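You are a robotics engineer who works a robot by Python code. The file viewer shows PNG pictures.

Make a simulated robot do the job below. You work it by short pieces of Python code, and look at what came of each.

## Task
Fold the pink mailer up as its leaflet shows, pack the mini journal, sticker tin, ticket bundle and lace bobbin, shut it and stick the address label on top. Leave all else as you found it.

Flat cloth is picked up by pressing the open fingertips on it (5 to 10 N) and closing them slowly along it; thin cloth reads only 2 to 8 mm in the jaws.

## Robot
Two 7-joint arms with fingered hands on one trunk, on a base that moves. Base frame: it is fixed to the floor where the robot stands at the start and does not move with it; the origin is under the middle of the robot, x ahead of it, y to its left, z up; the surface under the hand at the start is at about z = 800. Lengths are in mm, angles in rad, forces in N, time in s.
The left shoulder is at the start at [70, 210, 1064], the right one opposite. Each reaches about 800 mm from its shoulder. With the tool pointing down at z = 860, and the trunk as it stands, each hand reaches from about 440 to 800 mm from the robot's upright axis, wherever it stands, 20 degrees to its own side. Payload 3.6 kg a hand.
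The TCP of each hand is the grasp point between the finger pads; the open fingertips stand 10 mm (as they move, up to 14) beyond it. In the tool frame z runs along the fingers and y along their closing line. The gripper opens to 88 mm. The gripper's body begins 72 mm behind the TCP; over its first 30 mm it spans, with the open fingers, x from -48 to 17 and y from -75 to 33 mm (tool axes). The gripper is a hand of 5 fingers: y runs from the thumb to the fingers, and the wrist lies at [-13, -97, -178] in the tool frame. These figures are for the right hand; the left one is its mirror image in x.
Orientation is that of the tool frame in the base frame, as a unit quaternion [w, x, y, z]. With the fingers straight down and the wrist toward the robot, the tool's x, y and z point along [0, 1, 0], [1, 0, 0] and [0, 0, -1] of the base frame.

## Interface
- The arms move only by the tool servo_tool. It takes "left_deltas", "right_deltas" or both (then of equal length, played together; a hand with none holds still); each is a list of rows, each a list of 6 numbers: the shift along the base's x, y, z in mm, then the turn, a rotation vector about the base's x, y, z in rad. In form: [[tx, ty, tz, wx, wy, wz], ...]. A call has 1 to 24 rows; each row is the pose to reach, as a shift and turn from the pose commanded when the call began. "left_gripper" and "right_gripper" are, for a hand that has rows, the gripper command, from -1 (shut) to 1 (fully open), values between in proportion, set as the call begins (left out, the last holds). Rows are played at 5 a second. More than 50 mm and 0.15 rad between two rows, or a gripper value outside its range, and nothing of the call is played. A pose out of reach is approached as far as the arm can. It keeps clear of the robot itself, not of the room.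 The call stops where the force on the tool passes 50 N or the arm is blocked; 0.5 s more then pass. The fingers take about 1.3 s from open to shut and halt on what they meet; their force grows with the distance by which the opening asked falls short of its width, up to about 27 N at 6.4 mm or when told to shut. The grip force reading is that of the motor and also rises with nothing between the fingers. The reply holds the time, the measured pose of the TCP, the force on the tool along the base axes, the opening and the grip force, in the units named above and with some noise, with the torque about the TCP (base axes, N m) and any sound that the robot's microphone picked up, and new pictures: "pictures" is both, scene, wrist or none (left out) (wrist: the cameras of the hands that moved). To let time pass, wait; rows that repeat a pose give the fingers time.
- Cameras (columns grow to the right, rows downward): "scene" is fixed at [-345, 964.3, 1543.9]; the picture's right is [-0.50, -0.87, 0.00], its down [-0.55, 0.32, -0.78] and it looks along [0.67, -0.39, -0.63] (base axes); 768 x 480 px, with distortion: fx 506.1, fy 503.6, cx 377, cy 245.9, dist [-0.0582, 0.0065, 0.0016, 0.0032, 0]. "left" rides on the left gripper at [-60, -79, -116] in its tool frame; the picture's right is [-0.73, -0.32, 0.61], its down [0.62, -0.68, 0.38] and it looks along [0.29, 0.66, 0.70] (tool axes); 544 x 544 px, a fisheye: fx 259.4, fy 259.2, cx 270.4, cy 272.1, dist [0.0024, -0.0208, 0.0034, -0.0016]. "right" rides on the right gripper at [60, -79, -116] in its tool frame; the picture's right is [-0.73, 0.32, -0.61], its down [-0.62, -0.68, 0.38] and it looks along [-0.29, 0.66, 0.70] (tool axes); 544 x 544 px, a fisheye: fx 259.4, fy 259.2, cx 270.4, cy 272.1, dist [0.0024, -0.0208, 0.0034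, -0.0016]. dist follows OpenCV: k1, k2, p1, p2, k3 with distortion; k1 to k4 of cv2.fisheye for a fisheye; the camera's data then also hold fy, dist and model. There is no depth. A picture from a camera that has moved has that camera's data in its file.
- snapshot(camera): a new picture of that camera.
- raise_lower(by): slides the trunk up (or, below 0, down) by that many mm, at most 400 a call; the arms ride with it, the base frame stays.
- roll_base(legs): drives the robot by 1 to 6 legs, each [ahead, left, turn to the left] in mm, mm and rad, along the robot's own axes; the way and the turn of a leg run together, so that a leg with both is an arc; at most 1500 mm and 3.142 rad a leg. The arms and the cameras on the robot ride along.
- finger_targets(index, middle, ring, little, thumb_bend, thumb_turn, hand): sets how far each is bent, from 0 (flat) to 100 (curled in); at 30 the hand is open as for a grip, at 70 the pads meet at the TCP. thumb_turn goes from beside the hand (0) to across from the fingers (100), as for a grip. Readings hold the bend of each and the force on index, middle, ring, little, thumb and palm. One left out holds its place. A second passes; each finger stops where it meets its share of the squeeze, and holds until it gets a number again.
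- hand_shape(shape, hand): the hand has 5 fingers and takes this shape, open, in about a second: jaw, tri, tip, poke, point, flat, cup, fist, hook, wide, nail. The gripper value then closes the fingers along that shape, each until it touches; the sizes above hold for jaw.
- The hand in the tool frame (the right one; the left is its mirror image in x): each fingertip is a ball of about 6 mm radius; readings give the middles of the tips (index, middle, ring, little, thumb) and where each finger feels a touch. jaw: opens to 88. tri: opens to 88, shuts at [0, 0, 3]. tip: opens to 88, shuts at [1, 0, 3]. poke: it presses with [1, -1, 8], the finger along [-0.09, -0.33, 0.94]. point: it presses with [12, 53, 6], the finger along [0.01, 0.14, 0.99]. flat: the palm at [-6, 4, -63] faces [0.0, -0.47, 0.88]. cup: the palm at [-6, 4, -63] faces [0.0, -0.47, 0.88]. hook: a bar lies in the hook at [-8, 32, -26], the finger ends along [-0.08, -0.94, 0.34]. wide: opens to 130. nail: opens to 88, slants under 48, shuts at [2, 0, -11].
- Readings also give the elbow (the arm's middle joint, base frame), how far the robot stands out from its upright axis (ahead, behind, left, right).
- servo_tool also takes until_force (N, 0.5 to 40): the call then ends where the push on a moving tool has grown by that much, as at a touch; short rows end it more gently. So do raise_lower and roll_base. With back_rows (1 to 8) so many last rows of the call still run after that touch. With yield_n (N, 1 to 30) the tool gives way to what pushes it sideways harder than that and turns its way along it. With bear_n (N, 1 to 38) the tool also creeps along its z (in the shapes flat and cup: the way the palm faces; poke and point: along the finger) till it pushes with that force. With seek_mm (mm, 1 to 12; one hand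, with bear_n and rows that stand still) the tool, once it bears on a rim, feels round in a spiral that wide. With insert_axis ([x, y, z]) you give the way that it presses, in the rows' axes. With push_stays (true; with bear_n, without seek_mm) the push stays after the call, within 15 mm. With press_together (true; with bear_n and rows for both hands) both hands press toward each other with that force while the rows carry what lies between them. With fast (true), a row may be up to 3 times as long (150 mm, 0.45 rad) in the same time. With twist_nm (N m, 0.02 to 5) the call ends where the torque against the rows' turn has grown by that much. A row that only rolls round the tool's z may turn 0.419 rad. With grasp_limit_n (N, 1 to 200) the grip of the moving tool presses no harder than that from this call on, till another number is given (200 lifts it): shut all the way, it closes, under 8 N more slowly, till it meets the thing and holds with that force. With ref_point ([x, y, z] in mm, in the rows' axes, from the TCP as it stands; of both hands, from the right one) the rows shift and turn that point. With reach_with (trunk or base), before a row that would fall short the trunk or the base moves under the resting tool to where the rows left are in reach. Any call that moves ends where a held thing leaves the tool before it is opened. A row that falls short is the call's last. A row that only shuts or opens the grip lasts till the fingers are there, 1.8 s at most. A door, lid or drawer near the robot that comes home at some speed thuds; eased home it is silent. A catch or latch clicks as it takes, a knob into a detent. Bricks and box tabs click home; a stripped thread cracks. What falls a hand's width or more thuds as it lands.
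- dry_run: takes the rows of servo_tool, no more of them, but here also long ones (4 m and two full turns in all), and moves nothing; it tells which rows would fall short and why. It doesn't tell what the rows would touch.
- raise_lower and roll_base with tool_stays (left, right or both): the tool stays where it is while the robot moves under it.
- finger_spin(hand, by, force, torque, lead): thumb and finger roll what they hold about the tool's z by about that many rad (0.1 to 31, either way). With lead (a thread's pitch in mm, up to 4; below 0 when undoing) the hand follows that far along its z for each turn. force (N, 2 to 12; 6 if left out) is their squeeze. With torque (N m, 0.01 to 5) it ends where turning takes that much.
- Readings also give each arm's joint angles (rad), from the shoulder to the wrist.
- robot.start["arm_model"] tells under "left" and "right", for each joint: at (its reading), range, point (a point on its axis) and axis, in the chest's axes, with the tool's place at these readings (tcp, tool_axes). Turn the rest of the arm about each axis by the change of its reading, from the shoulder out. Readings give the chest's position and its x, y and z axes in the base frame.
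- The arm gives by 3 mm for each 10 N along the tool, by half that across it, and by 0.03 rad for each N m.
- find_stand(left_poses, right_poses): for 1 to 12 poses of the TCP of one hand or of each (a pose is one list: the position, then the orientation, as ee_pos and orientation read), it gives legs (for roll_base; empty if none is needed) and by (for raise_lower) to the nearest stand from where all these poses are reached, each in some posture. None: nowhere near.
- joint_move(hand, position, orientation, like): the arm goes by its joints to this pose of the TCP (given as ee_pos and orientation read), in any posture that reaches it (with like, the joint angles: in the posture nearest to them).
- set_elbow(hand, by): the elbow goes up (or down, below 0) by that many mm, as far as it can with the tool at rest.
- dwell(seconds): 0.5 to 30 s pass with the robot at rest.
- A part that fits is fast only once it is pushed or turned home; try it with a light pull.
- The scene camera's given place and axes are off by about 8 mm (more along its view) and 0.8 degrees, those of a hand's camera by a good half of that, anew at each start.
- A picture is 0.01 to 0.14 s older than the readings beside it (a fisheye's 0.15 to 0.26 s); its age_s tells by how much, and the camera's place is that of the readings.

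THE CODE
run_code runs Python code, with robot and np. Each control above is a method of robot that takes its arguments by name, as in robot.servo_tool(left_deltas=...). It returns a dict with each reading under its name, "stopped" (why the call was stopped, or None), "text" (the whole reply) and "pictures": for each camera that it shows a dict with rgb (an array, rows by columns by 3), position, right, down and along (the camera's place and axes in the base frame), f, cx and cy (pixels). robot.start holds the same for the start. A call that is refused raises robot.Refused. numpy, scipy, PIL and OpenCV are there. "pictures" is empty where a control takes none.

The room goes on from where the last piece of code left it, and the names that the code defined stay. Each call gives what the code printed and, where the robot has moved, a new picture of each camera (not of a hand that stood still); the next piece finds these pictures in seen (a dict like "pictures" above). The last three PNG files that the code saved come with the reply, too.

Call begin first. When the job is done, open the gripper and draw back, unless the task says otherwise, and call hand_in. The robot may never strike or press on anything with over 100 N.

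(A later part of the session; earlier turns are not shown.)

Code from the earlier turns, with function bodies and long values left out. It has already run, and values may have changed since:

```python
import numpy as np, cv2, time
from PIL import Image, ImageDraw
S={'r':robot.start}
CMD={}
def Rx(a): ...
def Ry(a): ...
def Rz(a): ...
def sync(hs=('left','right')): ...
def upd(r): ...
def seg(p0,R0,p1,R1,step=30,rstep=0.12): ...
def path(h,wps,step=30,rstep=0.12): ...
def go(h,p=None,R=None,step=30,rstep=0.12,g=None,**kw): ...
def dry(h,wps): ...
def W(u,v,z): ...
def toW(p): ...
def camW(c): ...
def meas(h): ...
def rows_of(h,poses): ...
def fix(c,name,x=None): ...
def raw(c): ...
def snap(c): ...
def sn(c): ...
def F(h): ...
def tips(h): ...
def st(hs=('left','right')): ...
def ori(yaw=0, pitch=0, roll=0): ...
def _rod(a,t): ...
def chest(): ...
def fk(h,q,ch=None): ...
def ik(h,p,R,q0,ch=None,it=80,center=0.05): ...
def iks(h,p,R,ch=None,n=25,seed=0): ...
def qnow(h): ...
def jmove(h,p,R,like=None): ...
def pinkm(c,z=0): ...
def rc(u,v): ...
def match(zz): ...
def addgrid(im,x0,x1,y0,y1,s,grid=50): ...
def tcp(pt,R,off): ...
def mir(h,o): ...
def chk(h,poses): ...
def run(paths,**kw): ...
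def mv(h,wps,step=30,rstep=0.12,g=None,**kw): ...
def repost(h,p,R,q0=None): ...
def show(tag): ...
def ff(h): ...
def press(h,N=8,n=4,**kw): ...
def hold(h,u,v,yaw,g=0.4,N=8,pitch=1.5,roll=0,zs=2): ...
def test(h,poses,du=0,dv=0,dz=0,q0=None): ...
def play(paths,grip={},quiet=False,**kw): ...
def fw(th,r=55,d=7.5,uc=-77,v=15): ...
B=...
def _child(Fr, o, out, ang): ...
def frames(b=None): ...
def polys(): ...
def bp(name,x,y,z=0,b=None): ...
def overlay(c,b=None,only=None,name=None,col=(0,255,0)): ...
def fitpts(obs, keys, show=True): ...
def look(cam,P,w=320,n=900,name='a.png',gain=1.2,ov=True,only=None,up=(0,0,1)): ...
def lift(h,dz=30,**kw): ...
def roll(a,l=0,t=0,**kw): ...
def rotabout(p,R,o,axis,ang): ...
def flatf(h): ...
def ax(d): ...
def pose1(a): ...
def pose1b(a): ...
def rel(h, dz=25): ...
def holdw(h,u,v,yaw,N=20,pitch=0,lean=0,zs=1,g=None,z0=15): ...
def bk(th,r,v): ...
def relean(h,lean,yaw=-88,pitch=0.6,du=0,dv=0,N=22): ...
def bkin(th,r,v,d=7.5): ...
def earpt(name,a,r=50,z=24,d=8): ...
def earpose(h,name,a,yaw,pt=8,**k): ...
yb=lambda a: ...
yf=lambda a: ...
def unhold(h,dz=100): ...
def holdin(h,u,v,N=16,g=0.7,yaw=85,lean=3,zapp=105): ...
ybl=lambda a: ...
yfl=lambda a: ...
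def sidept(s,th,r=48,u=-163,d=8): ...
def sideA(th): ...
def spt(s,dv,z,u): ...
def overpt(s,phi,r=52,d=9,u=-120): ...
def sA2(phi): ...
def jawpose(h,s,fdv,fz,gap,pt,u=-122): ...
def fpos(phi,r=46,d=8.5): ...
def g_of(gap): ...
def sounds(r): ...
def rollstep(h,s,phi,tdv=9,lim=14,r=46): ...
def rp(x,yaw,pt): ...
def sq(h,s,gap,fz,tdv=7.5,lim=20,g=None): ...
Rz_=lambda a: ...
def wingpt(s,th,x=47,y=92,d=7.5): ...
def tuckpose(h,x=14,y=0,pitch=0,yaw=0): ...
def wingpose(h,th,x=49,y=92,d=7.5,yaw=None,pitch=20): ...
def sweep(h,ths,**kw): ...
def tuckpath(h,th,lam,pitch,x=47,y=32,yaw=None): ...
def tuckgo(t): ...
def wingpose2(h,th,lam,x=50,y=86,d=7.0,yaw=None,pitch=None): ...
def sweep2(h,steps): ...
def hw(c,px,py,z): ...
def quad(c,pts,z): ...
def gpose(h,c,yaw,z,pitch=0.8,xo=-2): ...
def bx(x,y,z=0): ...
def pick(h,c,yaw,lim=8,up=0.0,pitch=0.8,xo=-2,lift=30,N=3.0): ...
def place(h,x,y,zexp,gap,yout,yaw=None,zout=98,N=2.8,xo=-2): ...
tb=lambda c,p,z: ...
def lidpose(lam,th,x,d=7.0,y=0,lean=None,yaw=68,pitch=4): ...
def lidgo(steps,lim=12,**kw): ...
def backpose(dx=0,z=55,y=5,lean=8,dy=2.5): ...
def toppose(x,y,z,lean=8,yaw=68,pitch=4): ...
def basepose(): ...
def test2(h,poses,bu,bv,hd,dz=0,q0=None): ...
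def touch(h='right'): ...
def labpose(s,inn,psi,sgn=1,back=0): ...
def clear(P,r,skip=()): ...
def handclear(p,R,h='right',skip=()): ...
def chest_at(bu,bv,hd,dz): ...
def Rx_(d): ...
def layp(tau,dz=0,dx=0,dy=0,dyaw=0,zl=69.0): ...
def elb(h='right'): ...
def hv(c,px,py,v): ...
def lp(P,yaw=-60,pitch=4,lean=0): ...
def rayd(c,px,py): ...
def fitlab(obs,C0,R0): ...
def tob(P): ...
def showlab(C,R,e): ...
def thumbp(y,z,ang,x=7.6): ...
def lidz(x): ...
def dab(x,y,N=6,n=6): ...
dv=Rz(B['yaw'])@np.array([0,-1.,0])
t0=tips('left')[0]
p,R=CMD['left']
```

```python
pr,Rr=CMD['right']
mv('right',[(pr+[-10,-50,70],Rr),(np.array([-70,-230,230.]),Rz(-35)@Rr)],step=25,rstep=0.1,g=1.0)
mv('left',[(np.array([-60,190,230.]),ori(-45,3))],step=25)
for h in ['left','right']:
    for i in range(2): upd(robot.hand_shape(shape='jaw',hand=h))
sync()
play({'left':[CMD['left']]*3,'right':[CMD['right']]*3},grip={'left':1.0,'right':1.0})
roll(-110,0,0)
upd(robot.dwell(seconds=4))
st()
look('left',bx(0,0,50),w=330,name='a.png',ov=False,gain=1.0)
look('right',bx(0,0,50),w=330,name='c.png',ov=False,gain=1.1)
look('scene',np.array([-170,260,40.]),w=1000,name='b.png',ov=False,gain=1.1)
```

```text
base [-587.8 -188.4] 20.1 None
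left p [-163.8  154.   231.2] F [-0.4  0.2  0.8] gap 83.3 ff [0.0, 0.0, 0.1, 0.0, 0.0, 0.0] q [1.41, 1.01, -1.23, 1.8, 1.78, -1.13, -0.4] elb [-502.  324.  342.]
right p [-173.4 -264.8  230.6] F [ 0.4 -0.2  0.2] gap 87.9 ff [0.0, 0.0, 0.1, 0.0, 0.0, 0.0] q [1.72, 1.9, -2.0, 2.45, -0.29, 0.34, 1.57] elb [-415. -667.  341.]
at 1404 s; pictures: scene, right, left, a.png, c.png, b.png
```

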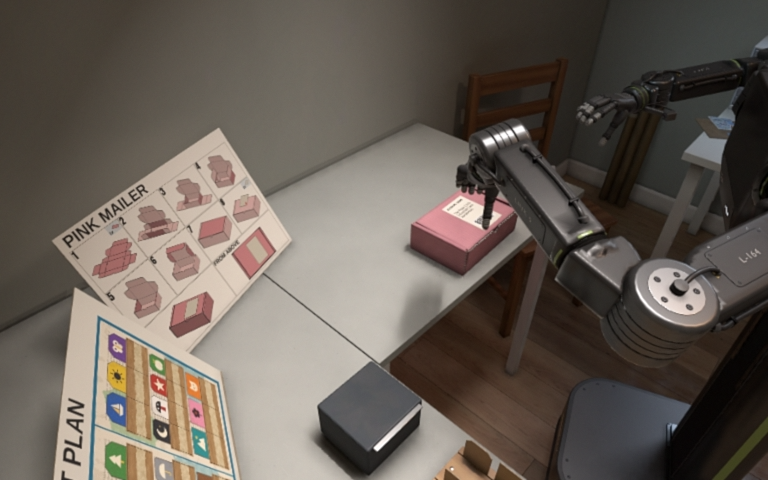

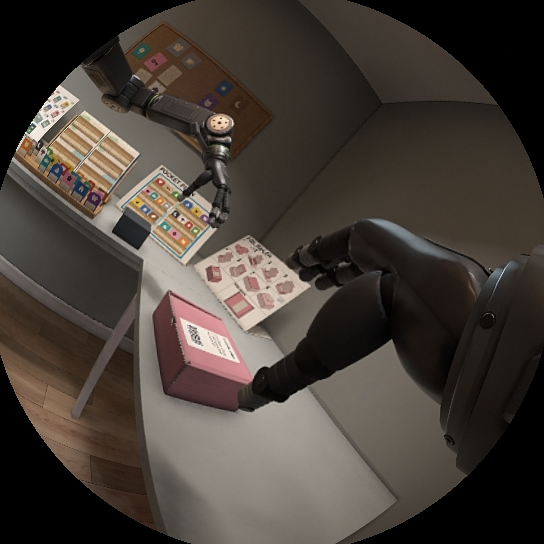

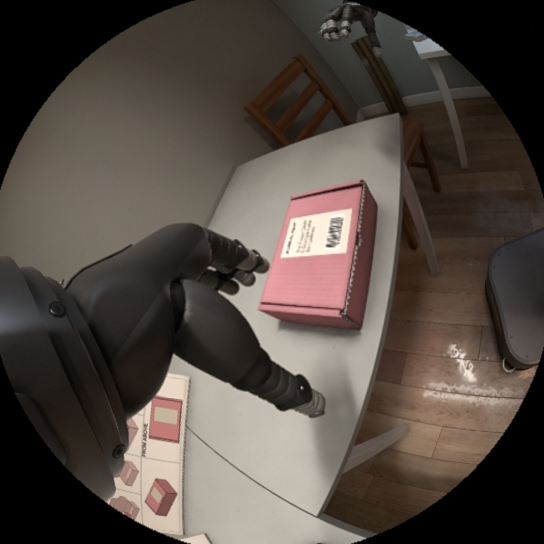

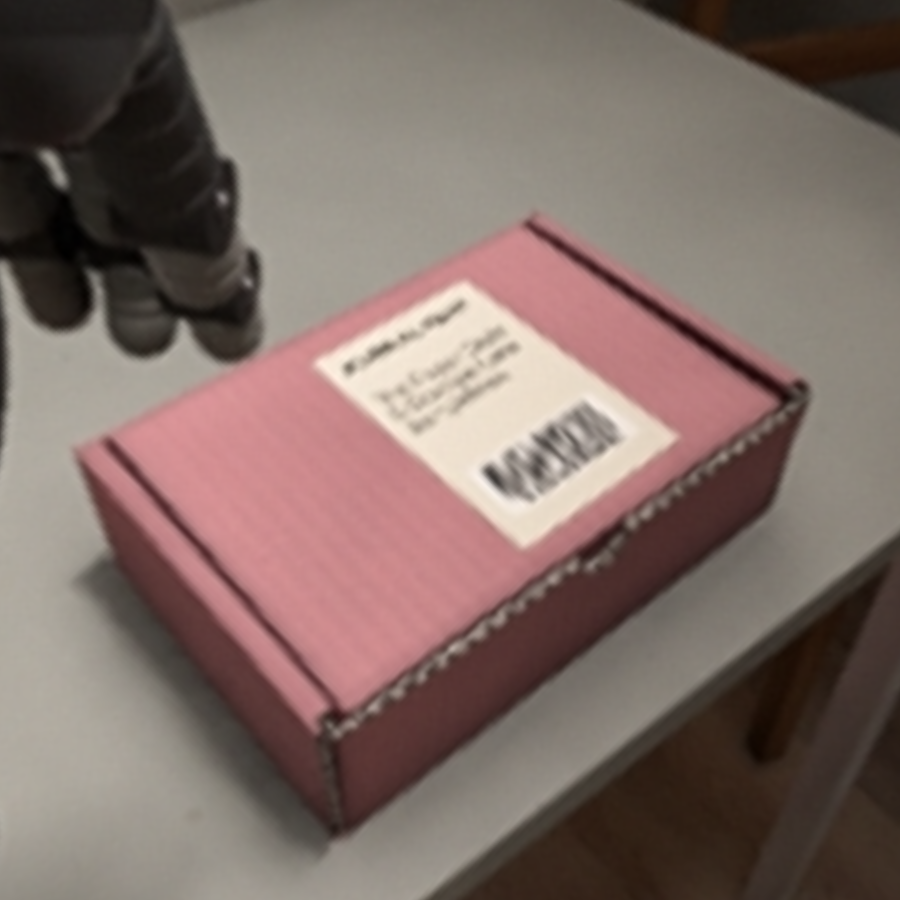

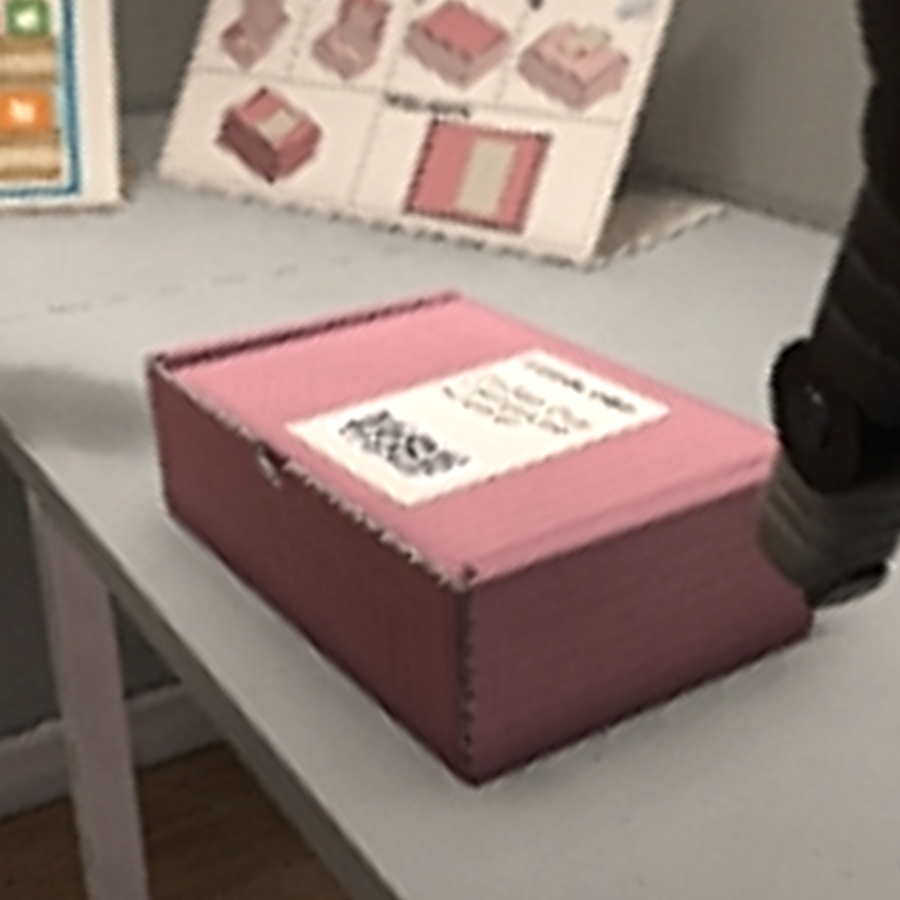

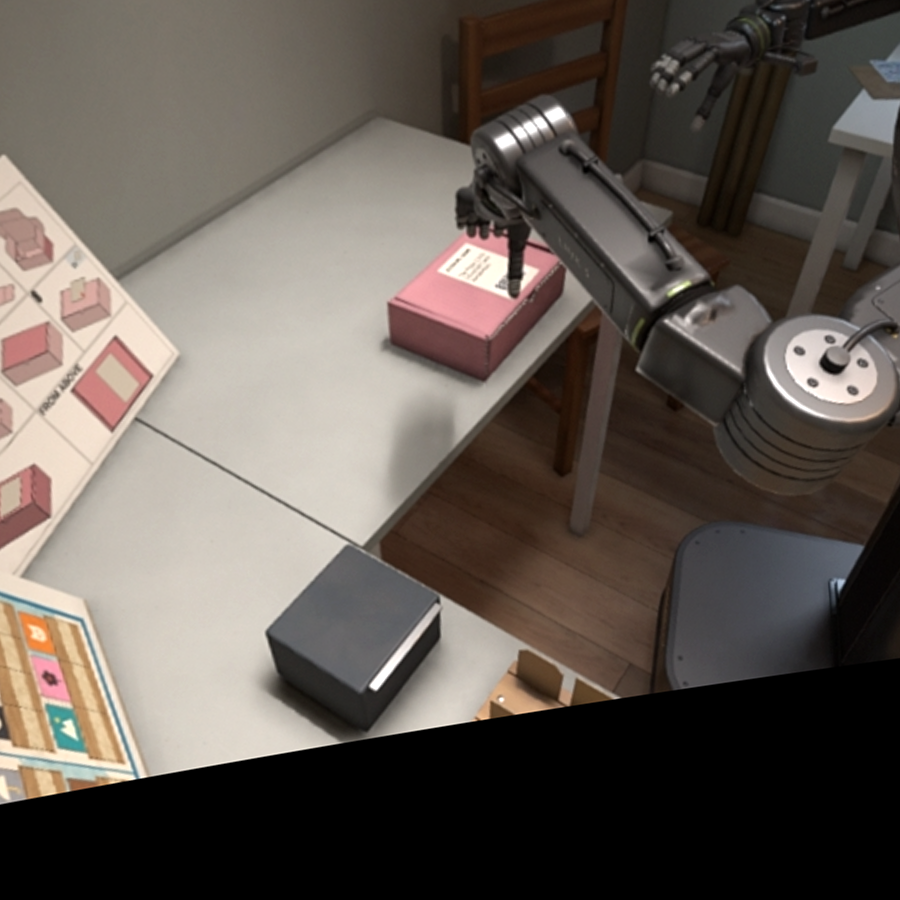

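Request:
hand_in()

```text
Handed in.
```

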